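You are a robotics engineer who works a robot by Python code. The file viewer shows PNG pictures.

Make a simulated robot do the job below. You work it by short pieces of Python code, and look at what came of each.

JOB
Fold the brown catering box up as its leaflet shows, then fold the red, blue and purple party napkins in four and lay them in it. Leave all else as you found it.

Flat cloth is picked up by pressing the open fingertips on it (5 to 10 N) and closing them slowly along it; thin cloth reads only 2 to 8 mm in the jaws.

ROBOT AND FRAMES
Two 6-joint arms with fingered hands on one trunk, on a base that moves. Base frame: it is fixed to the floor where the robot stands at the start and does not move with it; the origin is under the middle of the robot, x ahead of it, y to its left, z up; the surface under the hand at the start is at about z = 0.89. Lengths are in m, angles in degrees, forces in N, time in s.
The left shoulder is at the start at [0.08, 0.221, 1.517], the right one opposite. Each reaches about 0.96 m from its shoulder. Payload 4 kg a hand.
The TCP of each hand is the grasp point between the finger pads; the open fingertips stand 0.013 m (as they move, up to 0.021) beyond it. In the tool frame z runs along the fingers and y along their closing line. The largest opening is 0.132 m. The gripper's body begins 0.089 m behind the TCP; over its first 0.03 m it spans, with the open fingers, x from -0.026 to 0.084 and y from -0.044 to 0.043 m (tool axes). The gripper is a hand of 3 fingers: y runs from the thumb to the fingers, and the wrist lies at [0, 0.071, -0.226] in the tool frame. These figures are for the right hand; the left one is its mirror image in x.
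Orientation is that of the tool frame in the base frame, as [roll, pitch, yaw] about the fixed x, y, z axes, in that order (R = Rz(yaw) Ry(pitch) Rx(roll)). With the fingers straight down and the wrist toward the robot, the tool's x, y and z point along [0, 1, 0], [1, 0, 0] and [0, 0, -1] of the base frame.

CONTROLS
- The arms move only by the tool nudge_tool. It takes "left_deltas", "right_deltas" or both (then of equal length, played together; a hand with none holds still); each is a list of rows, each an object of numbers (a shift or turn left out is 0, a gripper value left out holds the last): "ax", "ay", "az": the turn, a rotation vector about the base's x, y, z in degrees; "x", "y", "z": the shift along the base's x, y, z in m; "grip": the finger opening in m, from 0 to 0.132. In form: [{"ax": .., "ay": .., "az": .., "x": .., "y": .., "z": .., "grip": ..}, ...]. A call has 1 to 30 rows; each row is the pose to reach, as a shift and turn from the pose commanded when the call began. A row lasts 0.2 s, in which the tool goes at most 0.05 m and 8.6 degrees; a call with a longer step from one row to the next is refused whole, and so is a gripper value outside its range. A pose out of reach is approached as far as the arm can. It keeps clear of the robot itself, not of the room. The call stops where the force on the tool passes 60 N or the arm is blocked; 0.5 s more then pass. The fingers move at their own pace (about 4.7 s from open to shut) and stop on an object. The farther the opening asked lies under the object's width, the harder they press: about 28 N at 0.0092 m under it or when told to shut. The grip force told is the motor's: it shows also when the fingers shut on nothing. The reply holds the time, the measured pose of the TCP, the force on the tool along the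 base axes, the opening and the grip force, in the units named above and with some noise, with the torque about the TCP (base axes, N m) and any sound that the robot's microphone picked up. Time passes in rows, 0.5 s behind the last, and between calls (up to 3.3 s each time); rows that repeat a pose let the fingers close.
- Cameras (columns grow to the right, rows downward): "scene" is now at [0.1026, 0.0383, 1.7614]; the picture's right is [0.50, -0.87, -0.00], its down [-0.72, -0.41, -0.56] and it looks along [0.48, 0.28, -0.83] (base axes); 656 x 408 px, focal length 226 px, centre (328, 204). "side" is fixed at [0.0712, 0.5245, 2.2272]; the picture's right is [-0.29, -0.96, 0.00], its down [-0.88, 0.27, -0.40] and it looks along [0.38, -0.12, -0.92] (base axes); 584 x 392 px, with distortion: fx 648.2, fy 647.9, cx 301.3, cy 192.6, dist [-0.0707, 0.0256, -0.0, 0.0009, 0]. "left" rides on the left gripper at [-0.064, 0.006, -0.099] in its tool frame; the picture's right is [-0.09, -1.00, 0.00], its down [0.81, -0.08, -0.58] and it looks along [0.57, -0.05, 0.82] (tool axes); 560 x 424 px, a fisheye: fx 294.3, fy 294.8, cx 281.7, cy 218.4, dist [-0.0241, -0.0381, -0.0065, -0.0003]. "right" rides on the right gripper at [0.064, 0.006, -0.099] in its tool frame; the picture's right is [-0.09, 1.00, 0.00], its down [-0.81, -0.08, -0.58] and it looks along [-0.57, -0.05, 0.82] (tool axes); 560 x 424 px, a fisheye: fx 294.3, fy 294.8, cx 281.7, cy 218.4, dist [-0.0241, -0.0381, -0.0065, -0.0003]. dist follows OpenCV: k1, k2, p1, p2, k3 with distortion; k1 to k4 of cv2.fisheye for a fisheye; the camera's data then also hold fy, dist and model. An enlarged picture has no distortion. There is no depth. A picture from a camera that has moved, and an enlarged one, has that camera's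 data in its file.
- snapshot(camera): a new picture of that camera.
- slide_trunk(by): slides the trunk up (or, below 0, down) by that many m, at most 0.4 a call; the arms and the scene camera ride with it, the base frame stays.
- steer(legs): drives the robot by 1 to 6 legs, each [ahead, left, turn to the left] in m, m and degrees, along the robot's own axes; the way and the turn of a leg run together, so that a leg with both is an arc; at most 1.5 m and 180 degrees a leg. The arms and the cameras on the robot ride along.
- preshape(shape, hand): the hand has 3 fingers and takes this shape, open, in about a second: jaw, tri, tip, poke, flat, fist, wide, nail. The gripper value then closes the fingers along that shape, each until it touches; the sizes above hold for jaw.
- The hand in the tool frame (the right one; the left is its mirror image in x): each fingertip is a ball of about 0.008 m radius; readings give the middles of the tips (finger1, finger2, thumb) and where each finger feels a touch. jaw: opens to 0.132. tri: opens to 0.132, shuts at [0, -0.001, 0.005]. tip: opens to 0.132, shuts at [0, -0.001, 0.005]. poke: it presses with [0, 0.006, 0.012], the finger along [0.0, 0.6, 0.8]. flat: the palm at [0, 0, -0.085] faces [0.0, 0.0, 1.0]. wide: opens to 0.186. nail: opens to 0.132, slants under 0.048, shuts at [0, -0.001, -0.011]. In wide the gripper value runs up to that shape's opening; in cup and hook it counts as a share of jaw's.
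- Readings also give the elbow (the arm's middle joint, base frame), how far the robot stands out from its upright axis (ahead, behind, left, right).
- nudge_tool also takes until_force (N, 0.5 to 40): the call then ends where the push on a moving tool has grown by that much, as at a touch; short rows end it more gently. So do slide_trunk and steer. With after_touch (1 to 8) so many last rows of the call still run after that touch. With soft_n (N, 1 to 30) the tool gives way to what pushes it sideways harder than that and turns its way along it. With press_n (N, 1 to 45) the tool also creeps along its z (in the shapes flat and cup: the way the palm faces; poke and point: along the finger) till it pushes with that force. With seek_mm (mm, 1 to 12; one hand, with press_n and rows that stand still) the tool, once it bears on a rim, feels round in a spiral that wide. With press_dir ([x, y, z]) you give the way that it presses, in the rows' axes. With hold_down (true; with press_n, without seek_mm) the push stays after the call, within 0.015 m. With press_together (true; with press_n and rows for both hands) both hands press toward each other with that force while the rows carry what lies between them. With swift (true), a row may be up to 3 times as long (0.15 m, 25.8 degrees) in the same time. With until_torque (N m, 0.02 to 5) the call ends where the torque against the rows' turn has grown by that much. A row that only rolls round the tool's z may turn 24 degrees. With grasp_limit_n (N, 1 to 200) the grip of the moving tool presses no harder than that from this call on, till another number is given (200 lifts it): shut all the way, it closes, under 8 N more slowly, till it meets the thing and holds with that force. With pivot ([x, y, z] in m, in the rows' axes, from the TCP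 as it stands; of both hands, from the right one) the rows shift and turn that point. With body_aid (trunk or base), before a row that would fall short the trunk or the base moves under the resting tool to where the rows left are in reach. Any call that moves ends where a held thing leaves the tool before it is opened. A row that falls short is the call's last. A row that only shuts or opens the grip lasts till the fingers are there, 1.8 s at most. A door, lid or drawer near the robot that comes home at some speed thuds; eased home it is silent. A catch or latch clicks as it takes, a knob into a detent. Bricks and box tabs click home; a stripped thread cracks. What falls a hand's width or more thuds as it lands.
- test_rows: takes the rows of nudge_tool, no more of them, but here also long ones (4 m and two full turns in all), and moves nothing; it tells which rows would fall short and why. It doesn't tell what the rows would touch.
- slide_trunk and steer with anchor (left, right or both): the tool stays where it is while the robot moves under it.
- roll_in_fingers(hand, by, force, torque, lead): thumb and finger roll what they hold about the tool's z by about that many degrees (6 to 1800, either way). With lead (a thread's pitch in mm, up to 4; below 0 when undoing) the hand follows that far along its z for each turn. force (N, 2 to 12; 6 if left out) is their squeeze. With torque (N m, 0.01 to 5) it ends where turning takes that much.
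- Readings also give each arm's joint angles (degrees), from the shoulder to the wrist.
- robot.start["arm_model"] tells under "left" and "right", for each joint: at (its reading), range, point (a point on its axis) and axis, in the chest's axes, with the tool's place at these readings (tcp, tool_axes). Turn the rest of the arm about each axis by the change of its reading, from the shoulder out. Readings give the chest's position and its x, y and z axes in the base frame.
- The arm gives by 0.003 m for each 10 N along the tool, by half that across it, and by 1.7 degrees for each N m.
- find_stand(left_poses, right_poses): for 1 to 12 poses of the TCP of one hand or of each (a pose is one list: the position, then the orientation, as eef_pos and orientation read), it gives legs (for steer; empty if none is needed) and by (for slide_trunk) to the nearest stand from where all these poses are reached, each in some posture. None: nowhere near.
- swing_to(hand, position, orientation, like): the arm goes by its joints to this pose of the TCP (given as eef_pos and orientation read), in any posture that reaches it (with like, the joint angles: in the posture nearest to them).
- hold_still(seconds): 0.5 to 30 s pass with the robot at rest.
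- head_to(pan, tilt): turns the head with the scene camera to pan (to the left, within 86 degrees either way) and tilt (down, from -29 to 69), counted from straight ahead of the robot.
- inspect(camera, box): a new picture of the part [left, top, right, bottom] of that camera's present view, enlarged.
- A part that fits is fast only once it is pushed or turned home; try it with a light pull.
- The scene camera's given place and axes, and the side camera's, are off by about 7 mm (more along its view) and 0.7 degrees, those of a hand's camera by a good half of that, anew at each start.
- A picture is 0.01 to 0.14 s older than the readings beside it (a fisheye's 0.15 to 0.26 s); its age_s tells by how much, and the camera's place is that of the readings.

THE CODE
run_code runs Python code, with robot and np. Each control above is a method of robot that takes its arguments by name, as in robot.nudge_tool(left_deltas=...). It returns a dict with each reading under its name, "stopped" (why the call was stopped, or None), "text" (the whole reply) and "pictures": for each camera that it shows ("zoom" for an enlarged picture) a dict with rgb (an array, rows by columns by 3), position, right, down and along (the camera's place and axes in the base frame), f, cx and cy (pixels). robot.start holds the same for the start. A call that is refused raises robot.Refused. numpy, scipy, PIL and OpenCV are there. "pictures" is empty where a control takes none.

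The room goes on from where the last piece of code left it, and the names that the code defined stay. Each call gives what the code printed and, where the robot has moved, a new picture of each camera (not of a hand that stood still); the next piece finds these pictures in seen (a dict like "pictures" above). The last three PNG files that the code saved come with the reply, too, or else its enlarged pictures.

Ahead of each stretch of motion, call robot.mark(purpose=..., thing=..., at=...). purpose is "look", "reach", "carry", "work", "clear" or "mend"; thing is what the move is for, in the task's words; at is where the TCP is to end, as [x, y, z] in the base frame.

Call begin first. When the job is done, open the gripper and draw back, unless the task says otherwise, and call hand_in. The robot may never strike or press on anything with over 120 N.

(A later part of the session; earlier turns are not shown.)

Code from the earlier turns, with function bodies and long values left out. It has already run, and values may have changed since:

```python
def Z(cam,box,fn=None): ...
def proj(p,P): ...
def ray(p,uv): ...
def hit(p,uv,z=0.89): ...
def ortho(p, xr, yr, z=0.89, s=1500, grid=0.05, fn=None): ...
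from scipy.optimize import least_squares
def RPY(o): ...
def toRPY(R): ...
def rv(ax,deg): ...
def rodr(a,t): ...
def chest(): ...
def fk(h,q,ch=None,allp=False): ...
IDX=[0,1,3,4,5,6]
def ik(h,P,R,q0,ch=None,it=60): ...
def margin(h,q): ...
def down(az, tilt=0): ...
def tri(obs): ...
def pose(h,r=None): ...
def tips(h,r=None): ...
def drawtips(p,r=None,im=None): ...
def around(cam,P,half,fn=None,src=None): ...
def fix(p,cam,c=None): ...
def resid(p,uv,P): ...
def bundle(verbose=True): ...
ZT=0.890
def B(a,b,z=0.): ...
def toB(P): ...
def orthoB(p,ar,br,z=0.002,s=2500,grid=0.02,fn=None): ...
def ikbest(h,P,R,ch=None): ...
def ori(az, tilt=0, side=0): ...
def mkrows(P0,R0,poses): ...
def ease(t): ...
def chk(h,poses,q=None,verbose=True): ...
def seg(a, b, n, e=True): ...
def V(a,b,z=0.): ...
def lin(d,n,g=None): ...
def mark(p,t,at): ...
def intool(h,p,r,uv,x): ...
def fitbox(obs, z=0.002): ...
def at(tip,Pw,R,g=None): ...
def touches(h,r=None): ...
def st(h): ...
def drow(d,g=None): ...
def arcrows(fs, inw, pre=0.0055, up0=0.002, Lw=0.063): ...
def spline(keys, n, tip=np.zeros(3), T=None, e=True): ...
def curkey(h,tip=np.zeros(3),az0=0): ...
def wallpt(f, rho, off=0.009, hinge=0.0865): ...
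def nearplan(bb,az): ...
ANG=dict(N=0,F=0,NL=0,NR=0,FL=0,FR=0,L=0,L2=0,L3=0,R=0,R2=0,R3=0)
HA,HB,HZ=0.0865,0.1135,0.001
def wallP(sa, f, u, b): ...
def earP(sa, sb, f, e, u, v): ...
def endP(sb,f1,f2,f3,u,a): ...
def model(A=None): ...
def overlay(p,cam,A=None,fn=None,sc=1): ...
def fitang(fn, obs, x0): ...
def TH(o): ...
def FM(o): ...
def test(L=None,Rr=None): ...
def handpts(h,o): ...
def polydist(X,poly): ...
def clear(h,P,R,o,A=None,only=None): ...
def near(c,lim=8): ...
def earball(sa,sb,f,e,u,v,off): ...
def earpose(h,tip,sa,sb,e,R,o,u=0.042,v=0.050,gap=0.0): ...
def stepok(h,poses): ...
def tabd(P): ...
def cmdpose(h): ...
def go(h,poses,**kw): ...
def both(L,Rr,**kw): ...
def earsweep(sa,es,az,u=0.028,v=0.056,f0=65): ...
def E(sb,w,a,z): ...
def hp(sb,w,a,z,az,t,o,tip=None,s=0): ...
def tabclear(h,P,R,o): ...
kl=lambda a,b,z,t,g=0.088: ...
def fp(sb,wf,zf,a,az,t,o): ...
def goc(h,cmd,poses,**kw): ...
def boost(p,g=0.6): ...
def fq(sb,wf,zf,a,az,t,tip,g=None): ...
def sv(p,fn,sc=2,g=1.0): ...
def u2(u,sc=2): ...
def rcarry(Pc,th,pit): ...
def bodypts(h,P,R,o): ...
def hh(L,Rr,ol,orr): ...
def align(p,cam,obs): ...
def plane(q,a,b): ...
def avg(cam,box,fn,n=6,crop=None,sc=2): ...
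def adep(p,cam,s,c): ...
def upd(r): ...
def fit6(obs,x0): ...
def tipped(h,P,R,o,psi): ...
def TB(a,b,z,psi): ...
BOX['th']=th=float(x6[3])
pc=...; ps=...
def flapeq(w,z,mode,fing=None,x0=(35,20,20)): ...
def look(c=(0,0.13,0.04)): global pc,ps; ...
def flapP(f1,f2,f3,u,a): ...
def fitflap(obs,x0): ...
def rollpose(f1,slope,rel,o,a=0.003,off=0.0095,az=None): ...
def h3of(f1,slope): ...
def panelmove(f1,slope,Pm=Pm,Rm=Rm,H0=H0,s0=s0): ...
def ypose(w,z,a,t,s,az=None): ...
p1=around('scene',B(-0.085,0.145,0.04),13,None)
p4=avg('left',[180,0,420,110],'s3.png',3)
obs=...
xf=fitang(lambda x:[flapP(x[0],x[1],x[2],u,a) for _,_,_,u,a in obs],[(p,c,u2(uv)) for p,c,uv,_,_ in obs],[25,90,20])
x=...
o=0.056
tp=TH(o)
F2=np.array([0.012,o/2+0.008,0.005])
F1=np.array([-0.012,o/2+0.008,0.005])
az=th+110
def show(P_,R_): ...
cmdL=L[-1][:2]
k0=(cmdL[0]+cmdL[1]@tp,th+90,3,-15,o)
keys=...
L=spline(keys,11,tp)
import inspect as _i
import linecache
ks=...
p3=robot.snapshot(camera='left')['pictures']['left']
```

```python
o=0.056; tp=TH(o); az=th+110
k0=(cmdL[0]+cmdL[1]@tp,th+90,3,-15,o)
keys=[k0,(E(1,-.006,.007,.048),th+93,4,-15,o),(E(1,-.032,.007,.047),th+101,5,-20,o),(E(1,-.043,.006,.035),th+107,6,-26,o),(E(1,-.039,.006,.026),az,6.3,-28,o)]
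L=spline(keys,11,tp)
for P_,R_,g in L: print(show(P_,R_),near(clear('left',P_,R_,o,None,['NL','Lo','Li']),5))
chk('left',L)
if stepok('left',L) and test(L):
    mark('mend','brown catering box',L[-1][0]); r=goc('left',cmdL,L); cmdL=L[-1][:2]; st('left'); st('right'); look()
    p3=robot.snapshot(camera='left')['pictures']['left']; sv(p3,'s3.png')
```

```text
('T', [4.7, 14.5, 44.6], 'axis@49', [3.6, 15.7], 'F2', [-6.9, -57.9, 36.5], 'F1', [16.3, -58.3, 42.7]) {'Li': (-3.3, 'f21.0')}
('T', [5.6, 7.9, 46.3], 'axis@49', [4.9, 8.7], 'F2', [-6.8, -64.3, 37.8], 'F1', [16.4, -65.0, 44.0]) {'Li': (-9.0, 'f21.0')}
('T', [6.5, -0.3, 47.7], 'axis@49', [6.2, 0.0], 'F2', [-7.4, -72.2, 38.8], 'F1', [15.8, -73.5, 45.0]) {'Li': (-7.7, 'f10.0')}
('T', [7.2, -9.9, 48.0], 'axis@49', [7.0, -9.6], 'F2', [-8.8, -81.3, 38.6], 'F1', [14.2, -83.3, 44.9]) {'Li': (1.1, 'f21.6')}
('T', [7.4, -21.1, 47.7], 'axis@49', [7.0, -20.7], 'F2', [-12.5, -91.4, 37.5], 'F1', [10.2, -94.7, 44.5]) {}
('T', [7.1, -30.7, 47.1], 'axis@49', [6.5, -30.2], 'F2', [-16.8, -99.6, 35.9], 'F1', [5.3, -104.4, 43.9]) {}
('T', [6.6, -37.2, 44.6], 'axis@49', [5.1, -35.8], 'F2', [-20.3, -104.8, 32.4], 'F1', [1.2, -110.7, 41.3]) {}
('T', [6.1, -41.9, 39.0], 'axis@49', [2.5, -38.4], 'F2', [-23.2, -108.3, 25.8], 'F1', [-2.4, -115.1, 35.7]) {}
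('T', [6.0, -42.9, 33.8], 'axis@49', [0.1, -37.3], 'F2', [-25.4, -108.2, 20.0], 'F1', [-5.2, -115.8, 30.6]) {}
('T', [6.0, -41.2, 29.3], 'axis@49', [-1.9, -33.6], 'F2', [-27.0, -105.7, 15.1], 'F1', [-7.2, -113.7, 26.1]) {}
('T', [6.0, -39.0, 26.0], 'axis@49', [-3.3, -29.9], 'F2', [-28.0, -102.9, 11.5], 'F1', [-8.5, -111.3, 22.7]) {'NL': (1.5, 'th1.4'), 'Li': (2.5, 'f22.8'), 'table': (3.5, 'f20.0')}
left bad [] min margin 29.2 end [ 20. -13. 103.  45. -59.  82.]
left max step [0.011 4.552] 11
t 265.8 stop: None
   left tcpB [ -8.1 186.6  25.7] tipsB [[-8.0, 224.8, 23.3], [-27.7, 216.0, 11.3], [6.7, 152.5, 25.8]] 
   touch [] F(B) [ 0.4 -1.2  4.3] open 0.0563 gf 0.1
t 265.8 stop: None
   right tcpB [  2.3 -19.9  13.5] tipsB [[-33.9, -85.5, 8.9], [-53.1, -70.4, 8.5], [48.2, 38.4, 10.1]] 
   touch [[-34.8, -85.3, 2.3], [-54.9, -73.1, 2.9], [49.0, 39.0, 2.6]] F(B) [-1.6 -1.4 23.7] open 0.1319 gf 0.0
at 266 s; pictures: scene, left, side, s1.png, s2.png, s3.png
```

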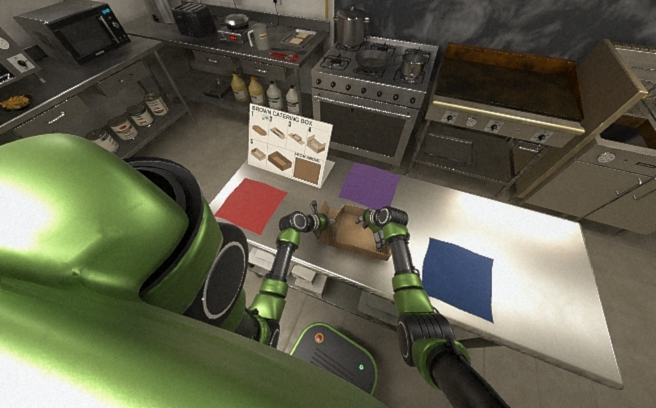

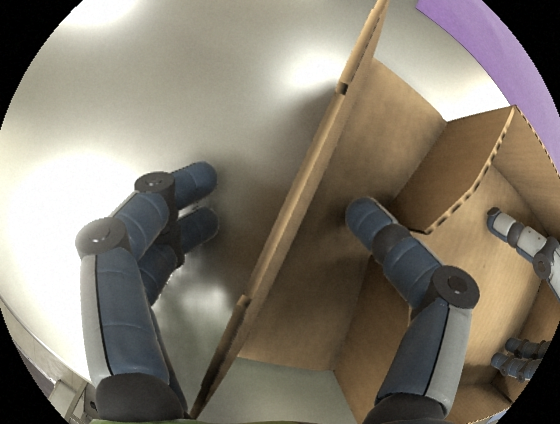

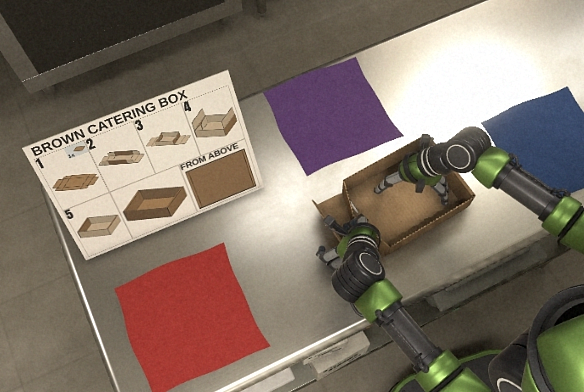

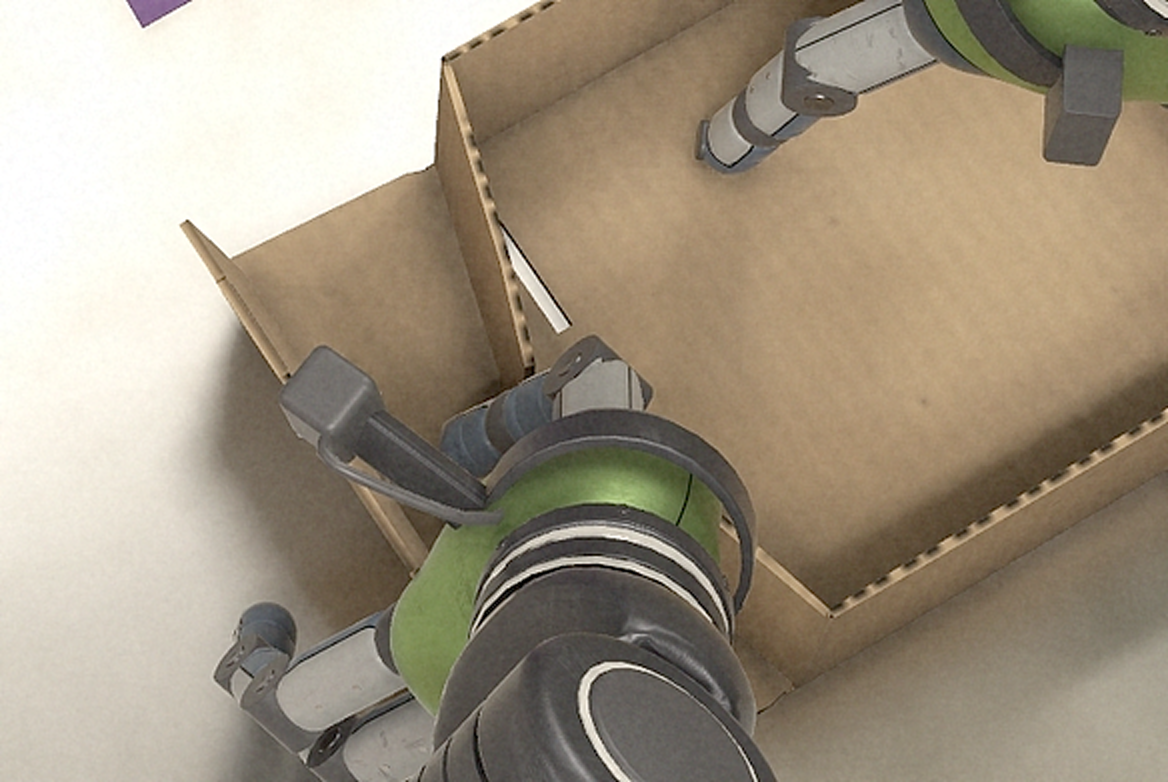

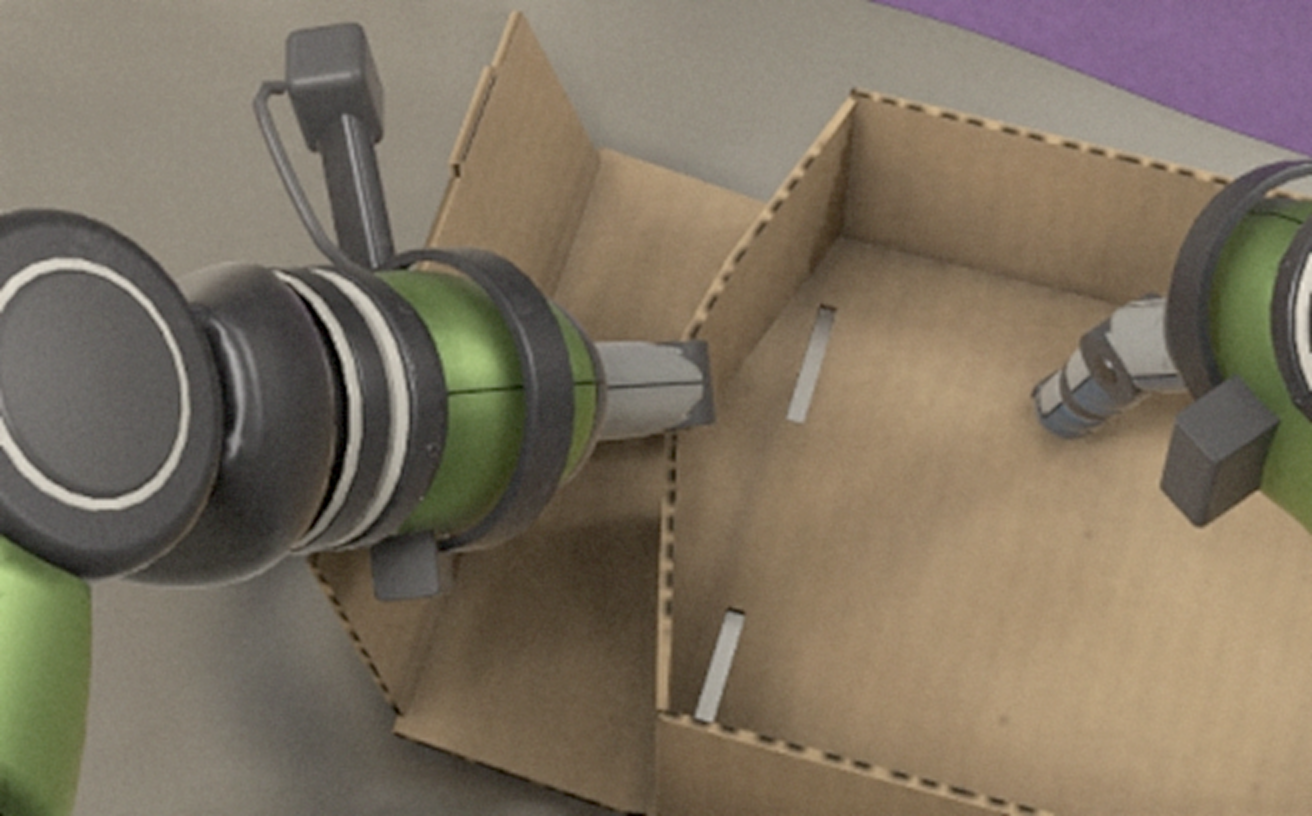

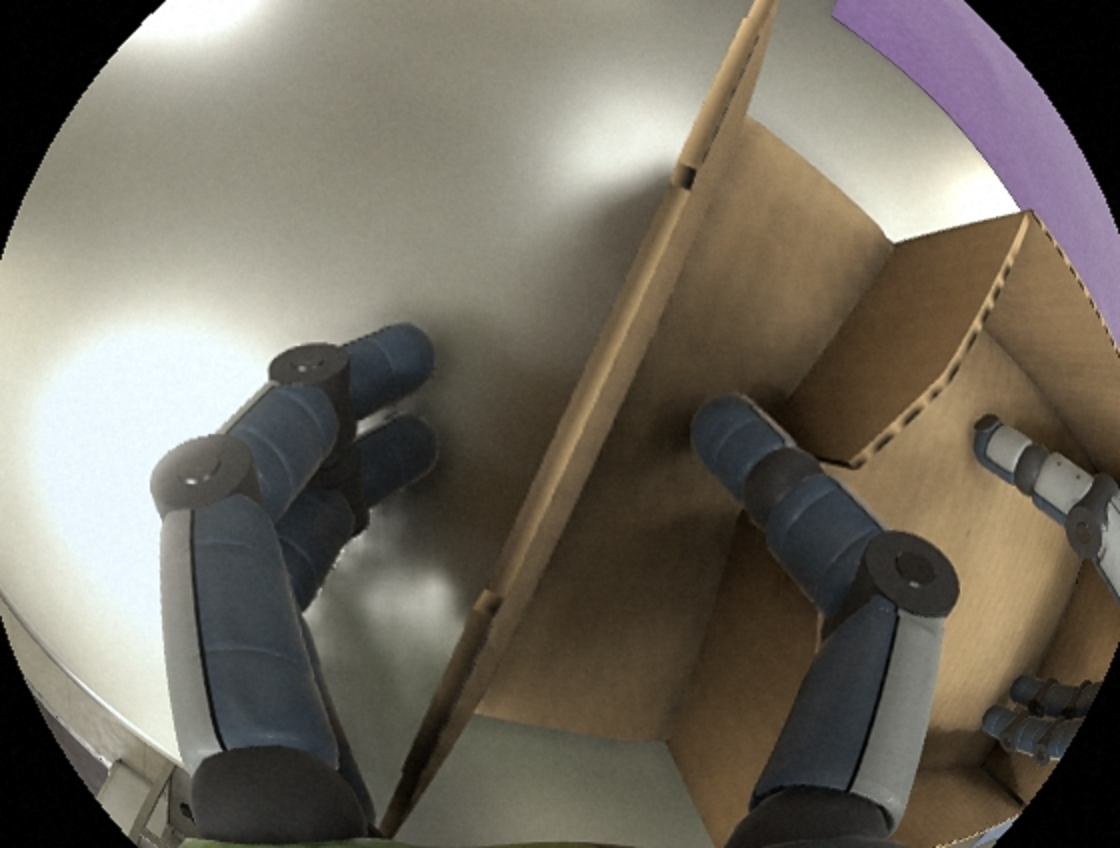

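```python
obs=[(ps,'side',(186,222),.1322,.0807),(ps,'side',(232,259),.064,.0875),(pc,'scene',(517,12),.1322,.0807),(pc,'scene',(600,149),.064,.0875),(pc,'scene',(398,733),.064,-.0875)]
xf=fitang(lambda x:[flapP(x[0],x[1],0,u,a) for _,_,_,u,a in obs],[(p,c,u2(uv)) for p,c,uv,_,_ in obs],[13,58])
print([(1000*flapP(*xf,0,u,0)).round(1) for u in (.064,.0696,.1322)])
x=fitang(lambda x:[wallP(1,x[0],.063,.111),wallP(1,x[0],.063,.111),wallP(-1,x[1],.063,.111),wallP(-1,x[1],.063,.111),earP(1,1,x[0],x[2],.045,.082)],[(ps,'side',u2((447,58))),(pc,'scene',u2((856,93))),(ps,'side',u2((833,613))),(pc,'scene',u2((664,714))),(p3,'left',u2((857,468)))],[87,87,80])
for w in (-.039,-.03,-.02,-.012,-.007,-.004):
    P_,R_,_=hp(1,w,.006,.026,az,6.3,o,s=-28); 
    A=dict(ANG); A.update(L=xf[0],L2=xf[1],L3=0,FL=90,NL=90)
    print(w,show(P_,R_),clear('left',P_,R_,o,A,['NL','FL','Lo','Li']))
```

```text
fit [11.8 61.5] res [0.9 0.3 1.1 1.2 0.5]
[array([  0. , 176.1,  14.1]), array([  0. , 177.7,  19.5]), array([  0. , 195.7,  79.5])]
fit [87.3 88.4 75.3] res [1.  2.1 0.5 0.8 0.6]
-0.039 ('T', [6.0, -39.0, 26.0], 'axis@49', [-3.3, -29.9], 'F2', [-28.0, -102.9, 11.5], 'F1', [-8.5, -111.3, 22.7]) {'NL': (np.float64(18.0), 'th1.8'), 'FL': (np.float64(22.2), 'th1.4'), 'Lo': (np.float64(7.5), 'th0.0'), 'Li': (np.float64(4.1), 'f22.8'), 'table': (np.float64(3.5), 'f20.0')}
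-0.03 ('T', [6.0, -30.0, 26.0], 'axis@49', [-3.3, -20.9], 'F2', [-28.0, -93.9, 11.5], 'F1', [-8.5, -102.3, 22.7]) {'NL': (np.float64(10.4), 'th1.6'), 'FL': (np.float64(14.2), 'th1.4'), 'Lo': (np.float64(9.3), 'th0.0'), 'Li': (np.float64(-3.3), 'f22.6'), 'table': (np.float64(3.5), 'f20.0')}
-0.02 ('T', [6.0, -20.0, 26.0], 'axis@49', [-3.3, -10.9], 'F2', [-28.0, -83.9, 11.5], 'F1', [-8.5, -92.3, 22.7]) {'NL': (np.float64(1.8), 'th1.4'), 'FL': (np.float64(6.0), 'th1.2'), 'Lo': (np.float64(11.4), 'th0.0'), 'Li': (np.float64(-11.2), 'f22.6'), 'table': (np.float64(3.5), 'f20.0')}
-0.012 ('T', [6.0, -12.0, 26.0], 'axis@49', [-3.3, -2.9], 'F2', [-28.0, -75.9, 11.5], 'F1', [-8.5, -84.3, 22.7]) {'NL': (np.float64(-4.2), 'th1.2'), 'FL': (np.float64(0.2), 'th1.0'), 'Lo': (np.float64(4.5), 'f20.0'), 'Li': (np.float64(-9.5), 'f22.4'), 'table': (np.float64(3.5), 'f20.0')}
-0.007 ('T', [6.0, -7.0, 26.0], 'axis@49', [-3.3, 2.1], 'F2', [-28.0, -70.9, 11.5], 'F1', [-8.5, -79.3, 22.7]) {'NL': (np.float64(-7.6), 'th1.2'), 'FL': (np.float64(-3.2), 'th0.8'), 'Lo': (np.float64(-0.4), 'f20.0'), 'Li': (np.float64(-10.4), 'f22.2'), 'table': (np.float64(3.5), 'f20.0')}
-0.004 ('T', [6.0, -4.0, 26.0], 'axis@49', [-3.3, 5.1], 'F2', [-28.0, -67.9, 11.5], 'F1', [-8.5, -76.3, 22.7]) {'NL': (np.float64(-6.7), 'th1.2'), 'FL': (np.float64(-5.2), 'th0.6'), 'Lo': (np.float64(-3.2), 'f20.0'), 'Li': (np.float64(-12.0), 'f12.2'), 'table': (np.float64(3.5), 'f20.0')}
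at 266 s; pictures: none, as the robot has not moved
```

```python
ANG.update(L=11.8,L2=61.5,L3=0,F=87.3,N=88.4,FL=75.3)
keys=[(cmdL[0]+cmdL[1]@tp,az,6.3,-28,o),(E(1,-.007,.006,.026),az,6.3,-28,o)]
L=[(P_,R_,None) for P_,R_,g in spline(keys,7,tp)]
if stepok('left',L) and test(L):
    mark('work','brown catering box',L[-1][0]); r=goc('left',cmdL,L,until_force=15); st('left'); st('right')
    if r['stopped'] is None: cmdL=L[-1][:2]
    look(); p3=robot.snapshot(camera='left')['pictures']['left']; sv(p3,'s3.png')
```

```text
left max step [0.006 0.265] 7
t 267.7 stop: None
   left tcpB [-10.2 154.4  26.7] tipsB [[-9.7, 192.7, 24.2], [-29.5, 184.0, 12.3], [4.2, 120.1, 26.9]] 
   touch [None, [-67.1, 174.8, 78.3], [5.9, 107.6, 46.2]] F(B) [-4.4 -0.4  5.5] open 0.0565 gf 0.0
t 267.7 stop: None
   right tcpB [  2.4 -19.8  13.1] tipsB [[-33.9, -85.4, 8.7], [-53.0, -70.2, 8.2], [48.4, 38.3, 9.6]] 
   touch [[-36.2, -86.4, 2.5], [-54.6, -73.8, 2.5], [48.9, 39.0, 3.1]] F(B) [ 0.  -0.7 23.8] open 0.1308 gf 0.0
at 268 s; pictures: scene, left, side, s1.png, s2.png, s3.png
```

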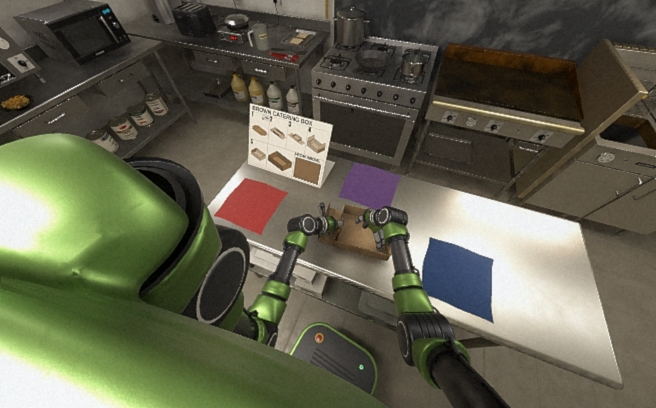

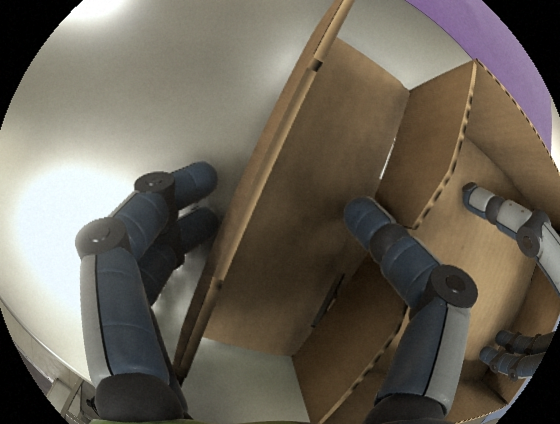

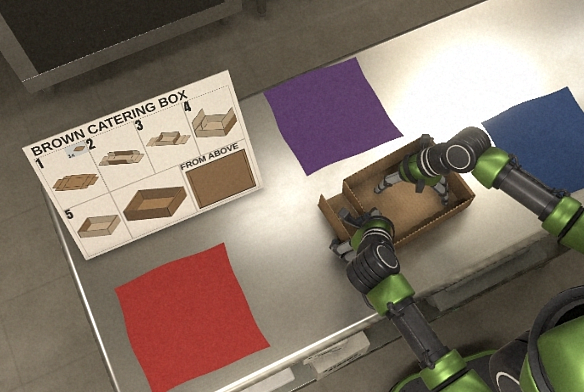

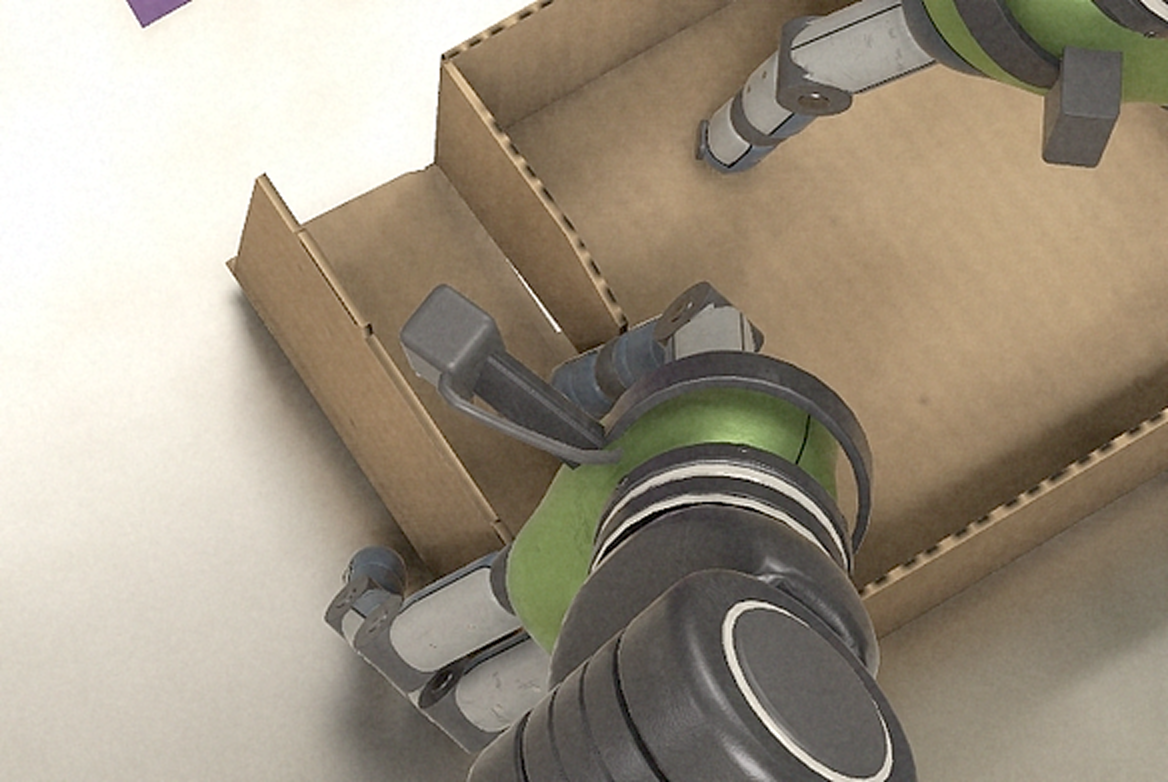

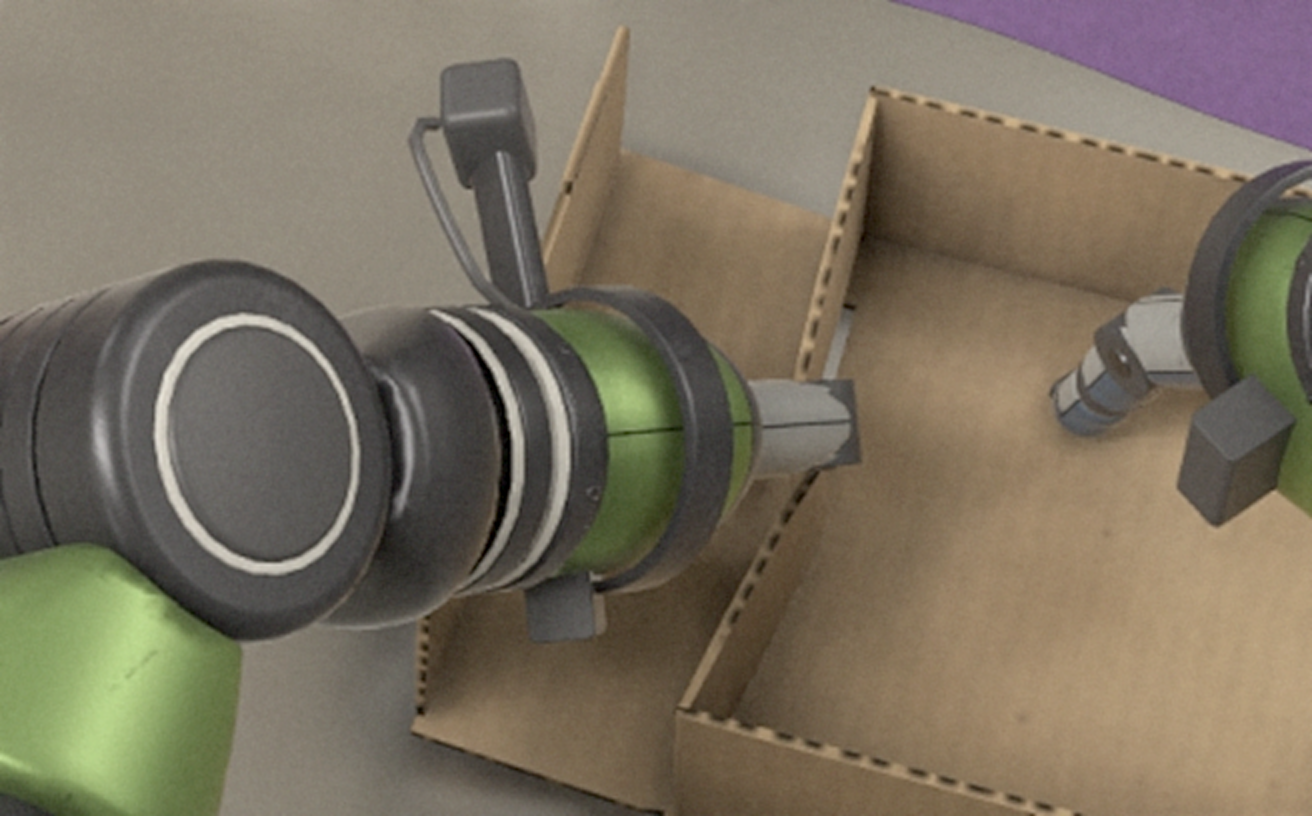

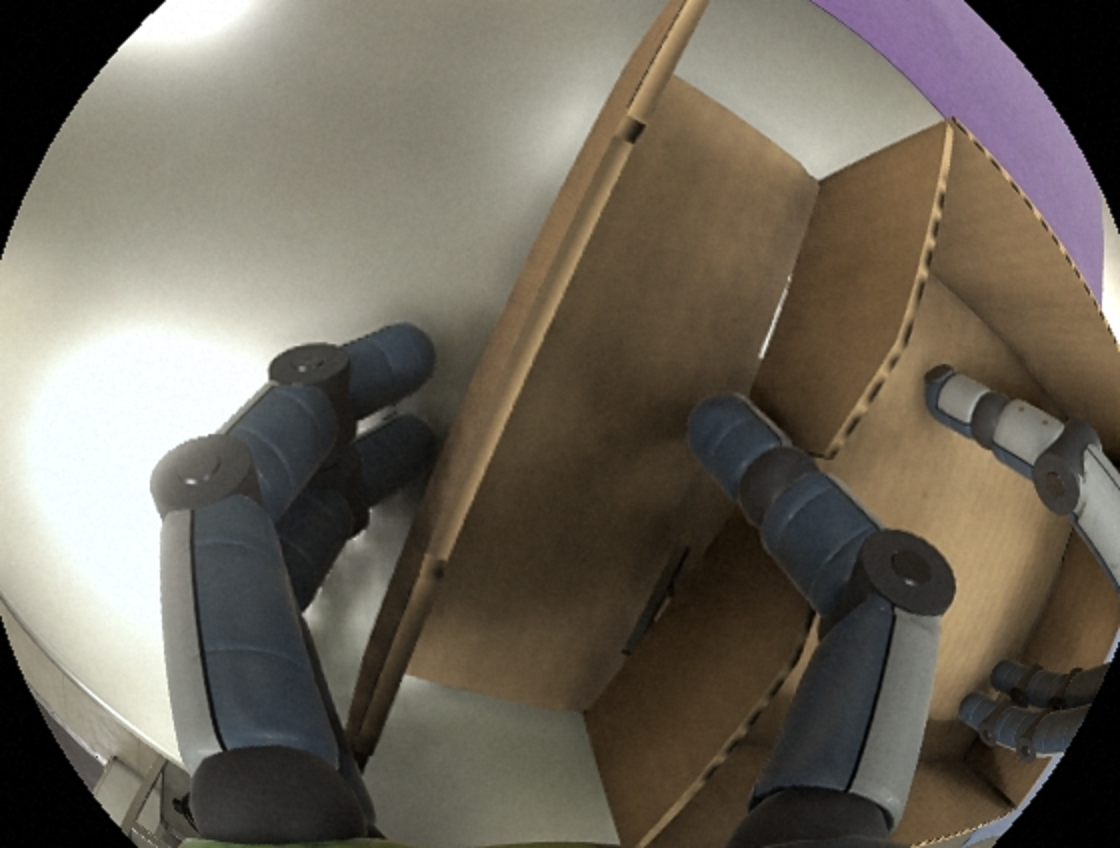

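```python
obs=[(ps,'side',(263,176),.1322,.0807),(ps,'side',(228,265),.064,.0875),(pc,'scene',(626,27),.1322,.0807),(pc,'scene',(624,151),.064,.0875),(pc,'scene',(415,730),.064,-.0875)]
xf=fitang(lambda x:[flapP(x[0],x[1],0,u,a) for _,_,_,u,a in obs],[(p,c,u2(uv)) for p,c,uv,_,_ in obs],[13,78])
print([(1000*flapP(*xf,0,u,0)).round(1) for u in (.064,.0696,.1322)])
x=fitang(lambda x:[wallP(1,x[0],.063,.111),wallP(-1,x[1],.063,.111),earP(1,1,x[0],x[2],.045,.082)],[(ps,'side',u2((447,58))),(pc,'scene',u2((680,712))),(p3,'left',u2((830,458)))],[87,87,90])
print(curkey('left',tp,az0=az))
def tf(wT,aT,zT,azz,s,wF,zF,o):
    # tilt and thumb w fixed by F2's place
    def res(x):
        P_,R_,_=hp(1,x[0],aT,zT,azz,x[1],o,s=s); f=toB(P_+R_@F2); return [1000*(HB-f[1]-wF),1000*(f[2]-zF)]
    x=least_squares(res,[wT,0.]).x; return x
for ang_,zT,aT,s,dz in ((8.5,.026,.006,-28,110),(14,.028,.006,-28,110),(20,.030,.005,-27,109),(26,.032,.005,-26,108),(32,.034,.004,-25,107),(38,.036,.003,-24,106),(44,.039,.003,-22,104)):
    r_=0.0705; wF=-r_*np.cos(np.radians(ang_)); zF=HZ+r_*np.sin(np.radians(ang_))
    x=tf(0,aT,zT,th+dz,s,wF,zF,o); P_,R_,_=hp(1,x[0],aT,zT,th+dz,x[1],o,s=s)
    print(ang_,x.round(4),show(P_,R_),ikbest('left',P_,R_)[0][IDX].round(0),hh((P_,R_),pose('right'),o,.132))
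```

```text
fit [10.7 82.8] res [1.2 1.1 1.  3.1 1.1]
[array([  0. , 176.4,  12.9]), array([  0. , 176. ,  18.5]), array([  0. , 172.2,  81. ])]
fit [87.8 88.9 93.2] res [1.2 0.2 0.7]
(array([0.5199, 0.2469, 0.9172]), np.float64(123.5973197708253), np.float64(6.288572799962956), np.float64(-27.78147724821573), None)
8.5 [-0.0059  6.3908] ('T', [6.0, -5.9, 26.0], 'axis@49', [-3.3, 3.2], 'F2', [-28.0, -69.7, 11.4], 'F1', [-8.5, -78.2, 22.6]) [ 14. -13. 103.  42. -54.  87.] (np.float64(70.2), 'th2.0', 'th2.0')
14 [-0.0038  2.7046] ('T', [6.0, -3.8, 28.0], 'axis@49', [-2.2, 5.9], 'F2', [-28.3, -68.4, 18.1], 'F1', [-8.6, -76.2, 29.3]) [ 12. -12. 104.  36. -55.  92.] (np.float64(65.8), 'th2.0', 'th2.0')
20 [-0.0006 -1.1413] ('T', [5.0, -0.6, 30.0], 'axis@49', [-1.9, 9.3], 'F2', [-28.4, -66.2, 25.1], 'F1', [-8.1, -73.0, 36.0]) [  9. -11. 105.  31. -58.  96.] (np.float64(61.3), 'th2.0', 'th2.0')
26 [ 0.0029 -4.7616] ('T', [5.0, 2.9, 32.0], 'axis@49', [-0.8, 12.8], 'F2', [-27.4, -63.4, 31.9], 'F1', [-6.6, -69.2, 42.4]) [  7. -10. 105.  26. -61.  99.] (np.float64(56.2), 'th2.0', 'th2.2')
32 [ 0.0069 -8.1156] ('T', [4.0, 6.9, 34.0], 'axis@49', [-0.8, 16.5], 'F2', [-27.3, -59.8, 38.4], 'F1', [-6.1, -64.8, 48.4]) [  5.  -8. 105.  22. -65. 102.] (np.float64(51.4), 'th2.0', 'th2.2')
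38 [  0.0113 -11.1589] ('T', [3.0, 11.3, 36.0], 'axis@49', [-1.0, 20.3], 'F2', [-27.1, -55.6, 44.4], 'F1', [-5.5, -59.8, 54.0]) [  3.  -7. 105.  19. -68. 104.] (np.float64(46.8), 'th2.0', 'th2.2')
44 [  0.0167 -12.9051] ('T', [3.0, 16.7, 39.0], 'axis@49', [0.1, 23.8], 'F2', [-24.9, -50.7, 50.0], 'F1', [-2.8, -54.1, 58.7]) [  2.  -5. 105.  18. -72. 105.] (np.float64(41.9), 'th2.0', 'th2.4')
at 268 s; pictures: none, as the robot has not moved
```

```python
keys=[(cmdL[0]+cmdL[1]@tp,az,6.3,-28,o)]
for ang_,zT,aT,s,dz,r_ in ((9.5,.026,.006,-28,110,.0695),(15,.028,.005,-28,110,.0695),(21,.030,.004,-28,109,.0695),(27,.032,.003,-27,108,.0695),(33,.034,.002,-26,107,.070),(39,.036,.0015,-25,106,.070)):
    wF=-r_*np.cos(np.radians(ang_)); zF=HZ+r_*np.sin(np.radians(ang_))
    x=tf(0,aT,zT,th+dz,s,wF,zF,o); keys.append((E(1,x[0],aT,zT),th+dz,x[1],s,o))
L=[(P_,R_,None) for P_,R_,g in spline(keys,10,tp)]
for P_,R_,g in L: print(show(P_,R_))
chk('left',L)
if stepok('left',L) and test(L):
    mark('work','brown catering box',L[-1][0]); r=goc('left',cmdL,L,until_force=12); st('left'); st('right')
    if r['stopped'] is None: cmdL=L[-1][:2]
    look(); p3=robot.snapshot(camera='left')['pictures']['left']; sv(p3,'s3.png')
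```

```text
('T', [6.1, -5.3, 26.0], 'axis@49', [-3.2, 4.0], 'F2', [-28.0, -69.3, 12.0], 'F1', [-8.5, -77.6, 23.2])
('T', [5.8, -3.8, 26.3], 'axis@49', [-3.3, 5.8], 'F2', [-28.4, -68.0, 13.7], 'F1', [-8.8, -76.2, 24.9])
('T', [5.1, -2.7, 27.7], 'axis@49', [-3.1, 7.2], 'F2', [-29.2, -67.3, 18.1], 'F1', [-9.4, -75.0, 29.4])
('T', [4.5, -0.8, 29.0], 'axis@49', [-3.1, 9.4], 'F2', [-29.5, -66.0, 22.6], 'F1', [-9.5, -73.1, 33.9])
('T', [3.8, 1.5, 30.4], 'axis@49', [-3.2, 11.9], 'F2', [-29.3, -64.4, 27.2], 'F1', [-9.1, -70.7, 38.4])
('T', [3.1, 4.0, 31.8], 'axis@49', [-3.1, 14.3], 'F2', [-29.3, -62.3, 31.9], 'F1', [-8.7, -68.0, 42.8])
('T', [2.4, 6.3, 33.1], 'axis@49', [-3.1, 16.5], 'F2', [-29.3, -60.2, 36.2], 'F1', [-8.4, -65.4, 46.8])
('T', [1.9, 8.6, 34.3], 'axis@49', [-3.1, 18.5], 'F2', [-29.2, -58.1, 40.1], 'F1', [-8.0, -62.8, 50.4])
('T', [1.6, 10.8, 35.3], 'axis@49', [-2.9, 20.4], 'F2', [-28.8, -56.0, 43.1], 'F1', [-7.5, -60.3, 53.2])
('T', [1.5, 12.4, 36.0], 'axis@49', [-2.8, 21.8], 'F2', [-28.5, -54.4, 45.1], 'F1', [-7.0, -58.4, 55.0])
left bad [] min margin 41.4 end [  2.  -7. 105.  17. -67. 104.]
left max step [0.004 2.681] 10
t 270.4 stop: None
   left tcpB [ -9.9 135.8  47. ] tipsB [[-6.9, 173.1, 55.2], [-28.8, 170.1, 45.2], [1.8, 102.4, 35.5]] 
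   touch [None, [-28.5, 165.1, 44.1], None] F(B) [-0.6  3.3  2.9] open 0.0565 gf 0.0
t 270.4 stop: None
   right tcpB [  2.6 -19.6  13.4] tipsB [[-33.6, -85.1, 8.8], [-52.6, -69.9, 7.5], [48.7, 38.6, 10.0]] 
   touch [[-34.7, -85.5, 2.9], [-54.8, -73.1, 2.7], [48.9, 38.9, 3.0]] F(B) [-1.3 -1.5 25.2] open 0.1314 gf 0.1
at 270 s; pictures: scene, left, side, s1.png, s2.png, s3.png
```

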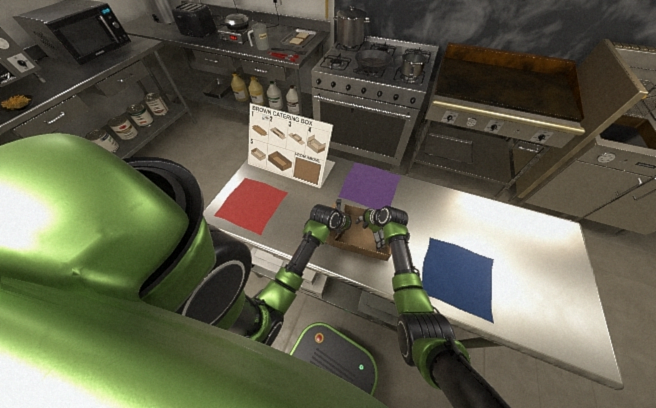

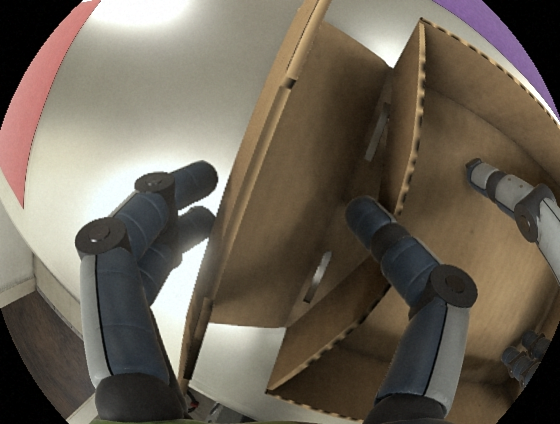

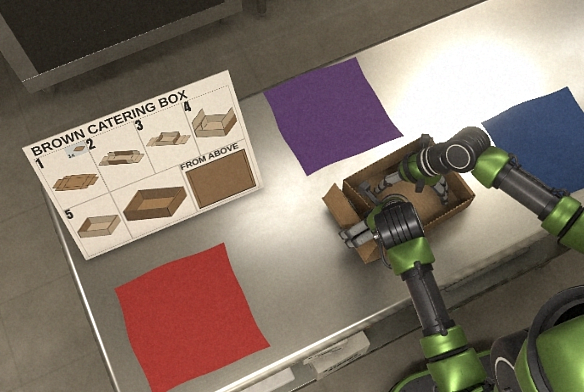

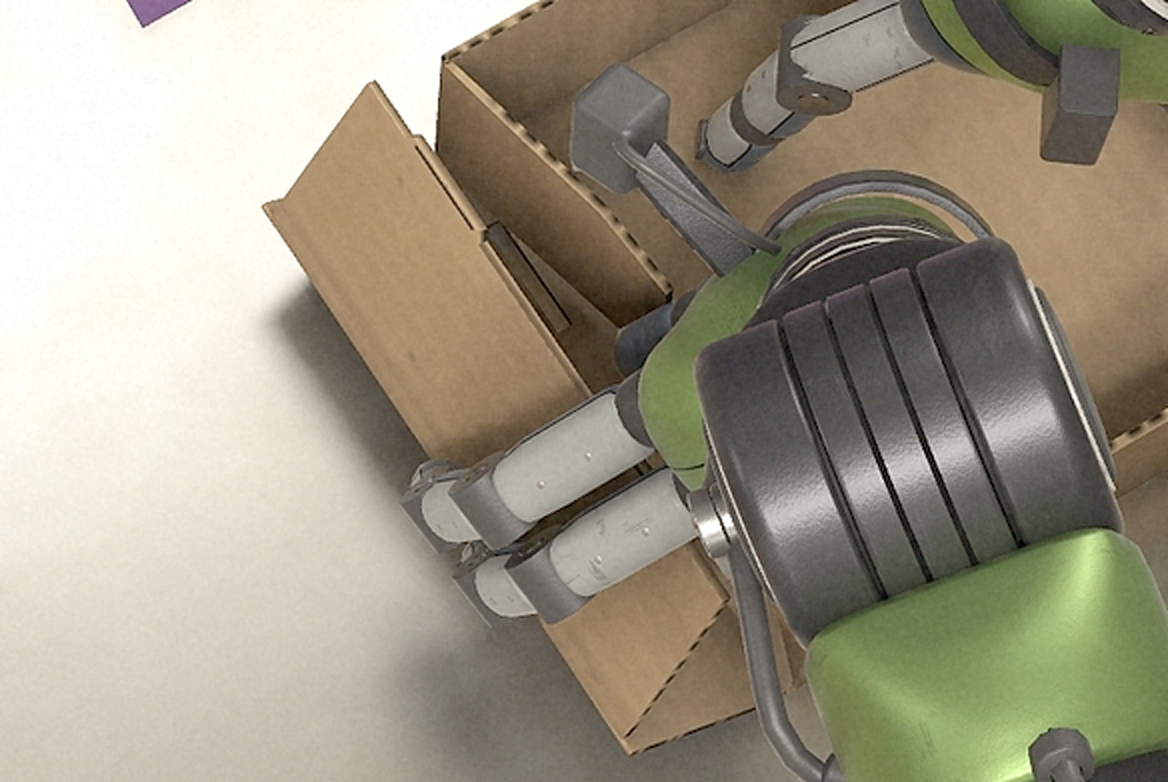

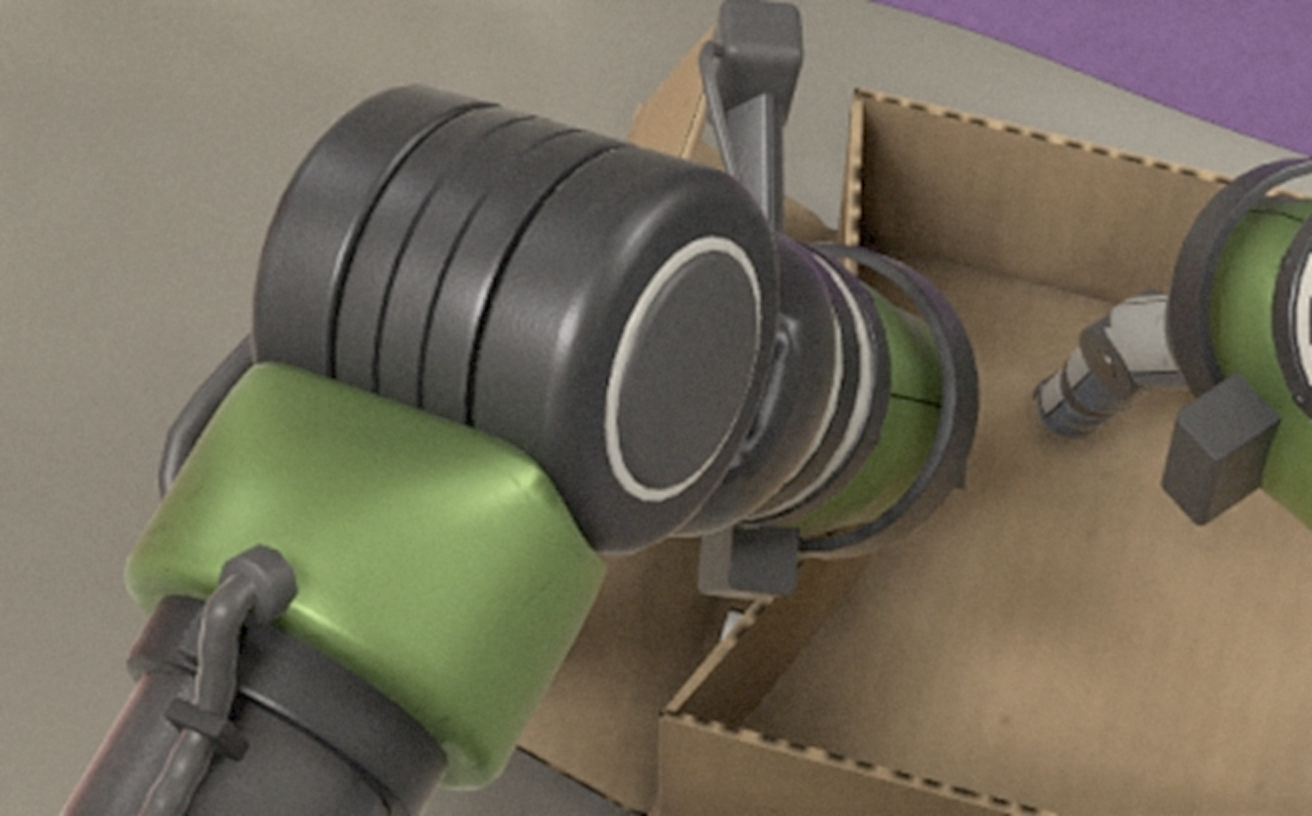

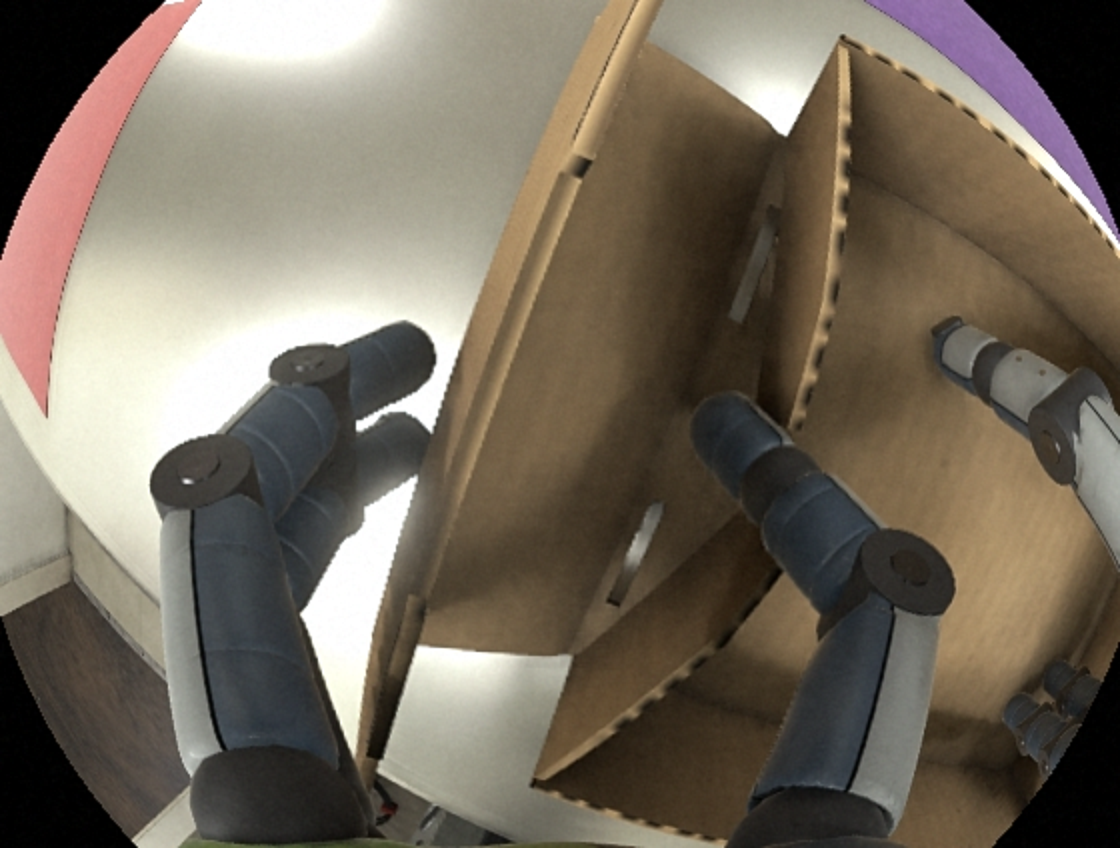

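```python
obs=[(ps,'side',(375,82),.1322,.0807),(ps,'side',(263,209),.064,.0875),(ps,'side',(630,753),.064,-.0875),(ps,'side',(727,600),.1322,-.0807)]
xf=fitang(lambda x:[flapP(x[0],x[1],0,u,a) for _,_,_,u,a in obs],[(p,c,u2(uv)) for p,c,uv,_,_ in obs],[43,65])
print([(1000*flapP(*xf,0,u,0)).round(1) for u in (.064,.0696,.1322)])
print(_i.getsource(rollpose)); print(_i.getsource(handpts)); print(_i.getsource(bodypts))
import re
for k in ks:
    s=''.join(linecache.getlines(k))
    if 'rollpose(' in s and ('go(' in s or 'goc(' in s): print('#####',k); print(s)
```

```text
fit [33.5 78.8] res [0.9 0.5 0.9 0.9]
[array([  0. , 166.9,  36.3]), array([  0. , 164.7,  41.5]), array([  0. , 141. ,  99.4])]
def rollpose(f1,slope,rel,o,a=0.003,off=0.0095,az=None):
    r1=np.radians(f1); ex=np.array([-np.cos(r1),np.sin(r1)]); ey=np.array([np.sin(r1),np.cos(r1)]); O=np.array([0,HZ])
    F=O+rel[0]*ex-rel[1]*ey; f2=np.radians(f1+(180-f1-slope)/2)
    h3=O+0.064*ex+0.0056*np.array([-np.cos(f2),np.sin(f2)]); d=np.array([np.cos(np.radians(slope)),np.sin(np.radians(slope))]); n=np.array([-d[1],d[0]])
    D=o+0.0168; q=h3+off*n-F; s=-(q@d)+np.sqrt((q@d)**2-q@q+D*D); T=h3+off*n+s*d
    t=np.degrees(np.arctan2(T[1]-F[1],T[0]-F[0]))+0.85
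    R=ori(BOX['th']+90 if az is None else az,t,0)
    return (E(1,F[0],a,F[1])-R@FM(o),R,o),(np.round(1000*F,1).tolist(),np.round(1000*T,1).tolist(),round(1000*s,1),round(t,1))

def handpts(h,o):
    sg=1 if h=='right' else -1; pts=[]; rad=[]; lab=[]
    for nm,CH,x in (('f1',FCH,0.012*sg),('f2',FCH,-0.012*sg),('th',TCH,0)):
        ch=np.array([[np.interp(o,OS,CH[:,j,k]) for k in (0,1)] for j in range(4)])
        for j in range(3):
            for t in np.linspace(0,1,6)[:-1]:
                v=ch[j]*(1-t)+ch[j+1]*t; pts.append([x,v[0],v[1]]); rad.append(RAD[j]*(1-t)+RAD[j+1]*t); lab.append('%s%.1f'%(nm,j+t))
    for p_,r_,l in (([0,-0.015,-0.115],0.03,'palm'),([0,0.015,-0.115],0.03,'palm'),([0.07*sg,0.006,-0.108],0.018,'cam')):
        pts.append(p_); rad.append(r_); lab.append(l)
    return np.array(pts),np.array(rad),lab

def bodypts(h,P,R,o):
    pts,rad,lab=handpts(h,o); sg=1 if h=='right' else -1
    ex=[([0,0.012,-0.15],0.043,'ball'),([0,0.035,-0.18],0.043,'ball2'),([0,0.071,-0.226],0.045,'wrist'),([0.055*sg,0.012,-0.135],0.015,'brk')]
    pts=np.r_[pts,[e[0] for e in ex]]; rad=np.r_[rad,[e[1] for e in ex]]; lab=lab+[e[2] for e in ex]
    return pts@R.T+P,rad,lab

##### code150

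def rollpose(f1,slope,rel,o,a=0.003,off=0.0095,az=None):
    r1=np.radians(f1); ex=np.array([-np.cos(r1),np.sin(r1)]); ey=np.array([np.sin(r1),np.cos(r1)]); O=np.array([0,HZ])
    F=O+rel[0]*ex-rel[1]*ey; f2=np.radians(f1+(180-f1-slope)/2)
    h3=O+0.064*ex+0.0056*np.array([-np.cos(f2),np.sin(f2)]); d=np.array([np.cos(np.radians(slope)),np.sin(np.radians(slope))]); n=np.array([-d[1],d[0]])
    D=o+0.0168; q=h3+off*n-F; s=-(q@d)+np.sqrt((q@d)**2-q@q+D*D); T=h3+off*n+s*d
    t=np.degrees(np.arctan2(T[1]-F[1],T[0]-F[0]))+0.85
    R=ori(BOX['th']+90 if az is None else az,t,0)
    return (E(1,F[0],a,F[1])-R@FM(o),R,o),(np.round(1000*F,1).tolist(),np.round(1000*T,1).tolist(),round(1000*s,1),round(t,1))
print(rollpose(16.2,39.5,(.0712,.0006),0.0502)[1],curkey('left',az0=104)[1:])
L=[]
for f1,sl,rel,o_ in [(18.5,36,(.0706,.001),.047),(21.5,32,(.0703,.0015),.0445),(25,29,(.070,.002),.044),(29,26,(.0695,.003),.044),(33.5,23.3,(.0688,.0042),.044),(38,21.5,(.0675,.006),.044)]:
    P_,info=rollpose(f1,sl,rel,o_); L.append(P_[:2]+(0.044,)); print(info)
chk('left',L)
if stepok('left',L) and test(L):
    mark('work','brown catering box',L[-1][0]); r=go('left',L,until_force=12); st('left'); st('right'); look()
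at 270 s; pictures: none, as the robot has not moved
```

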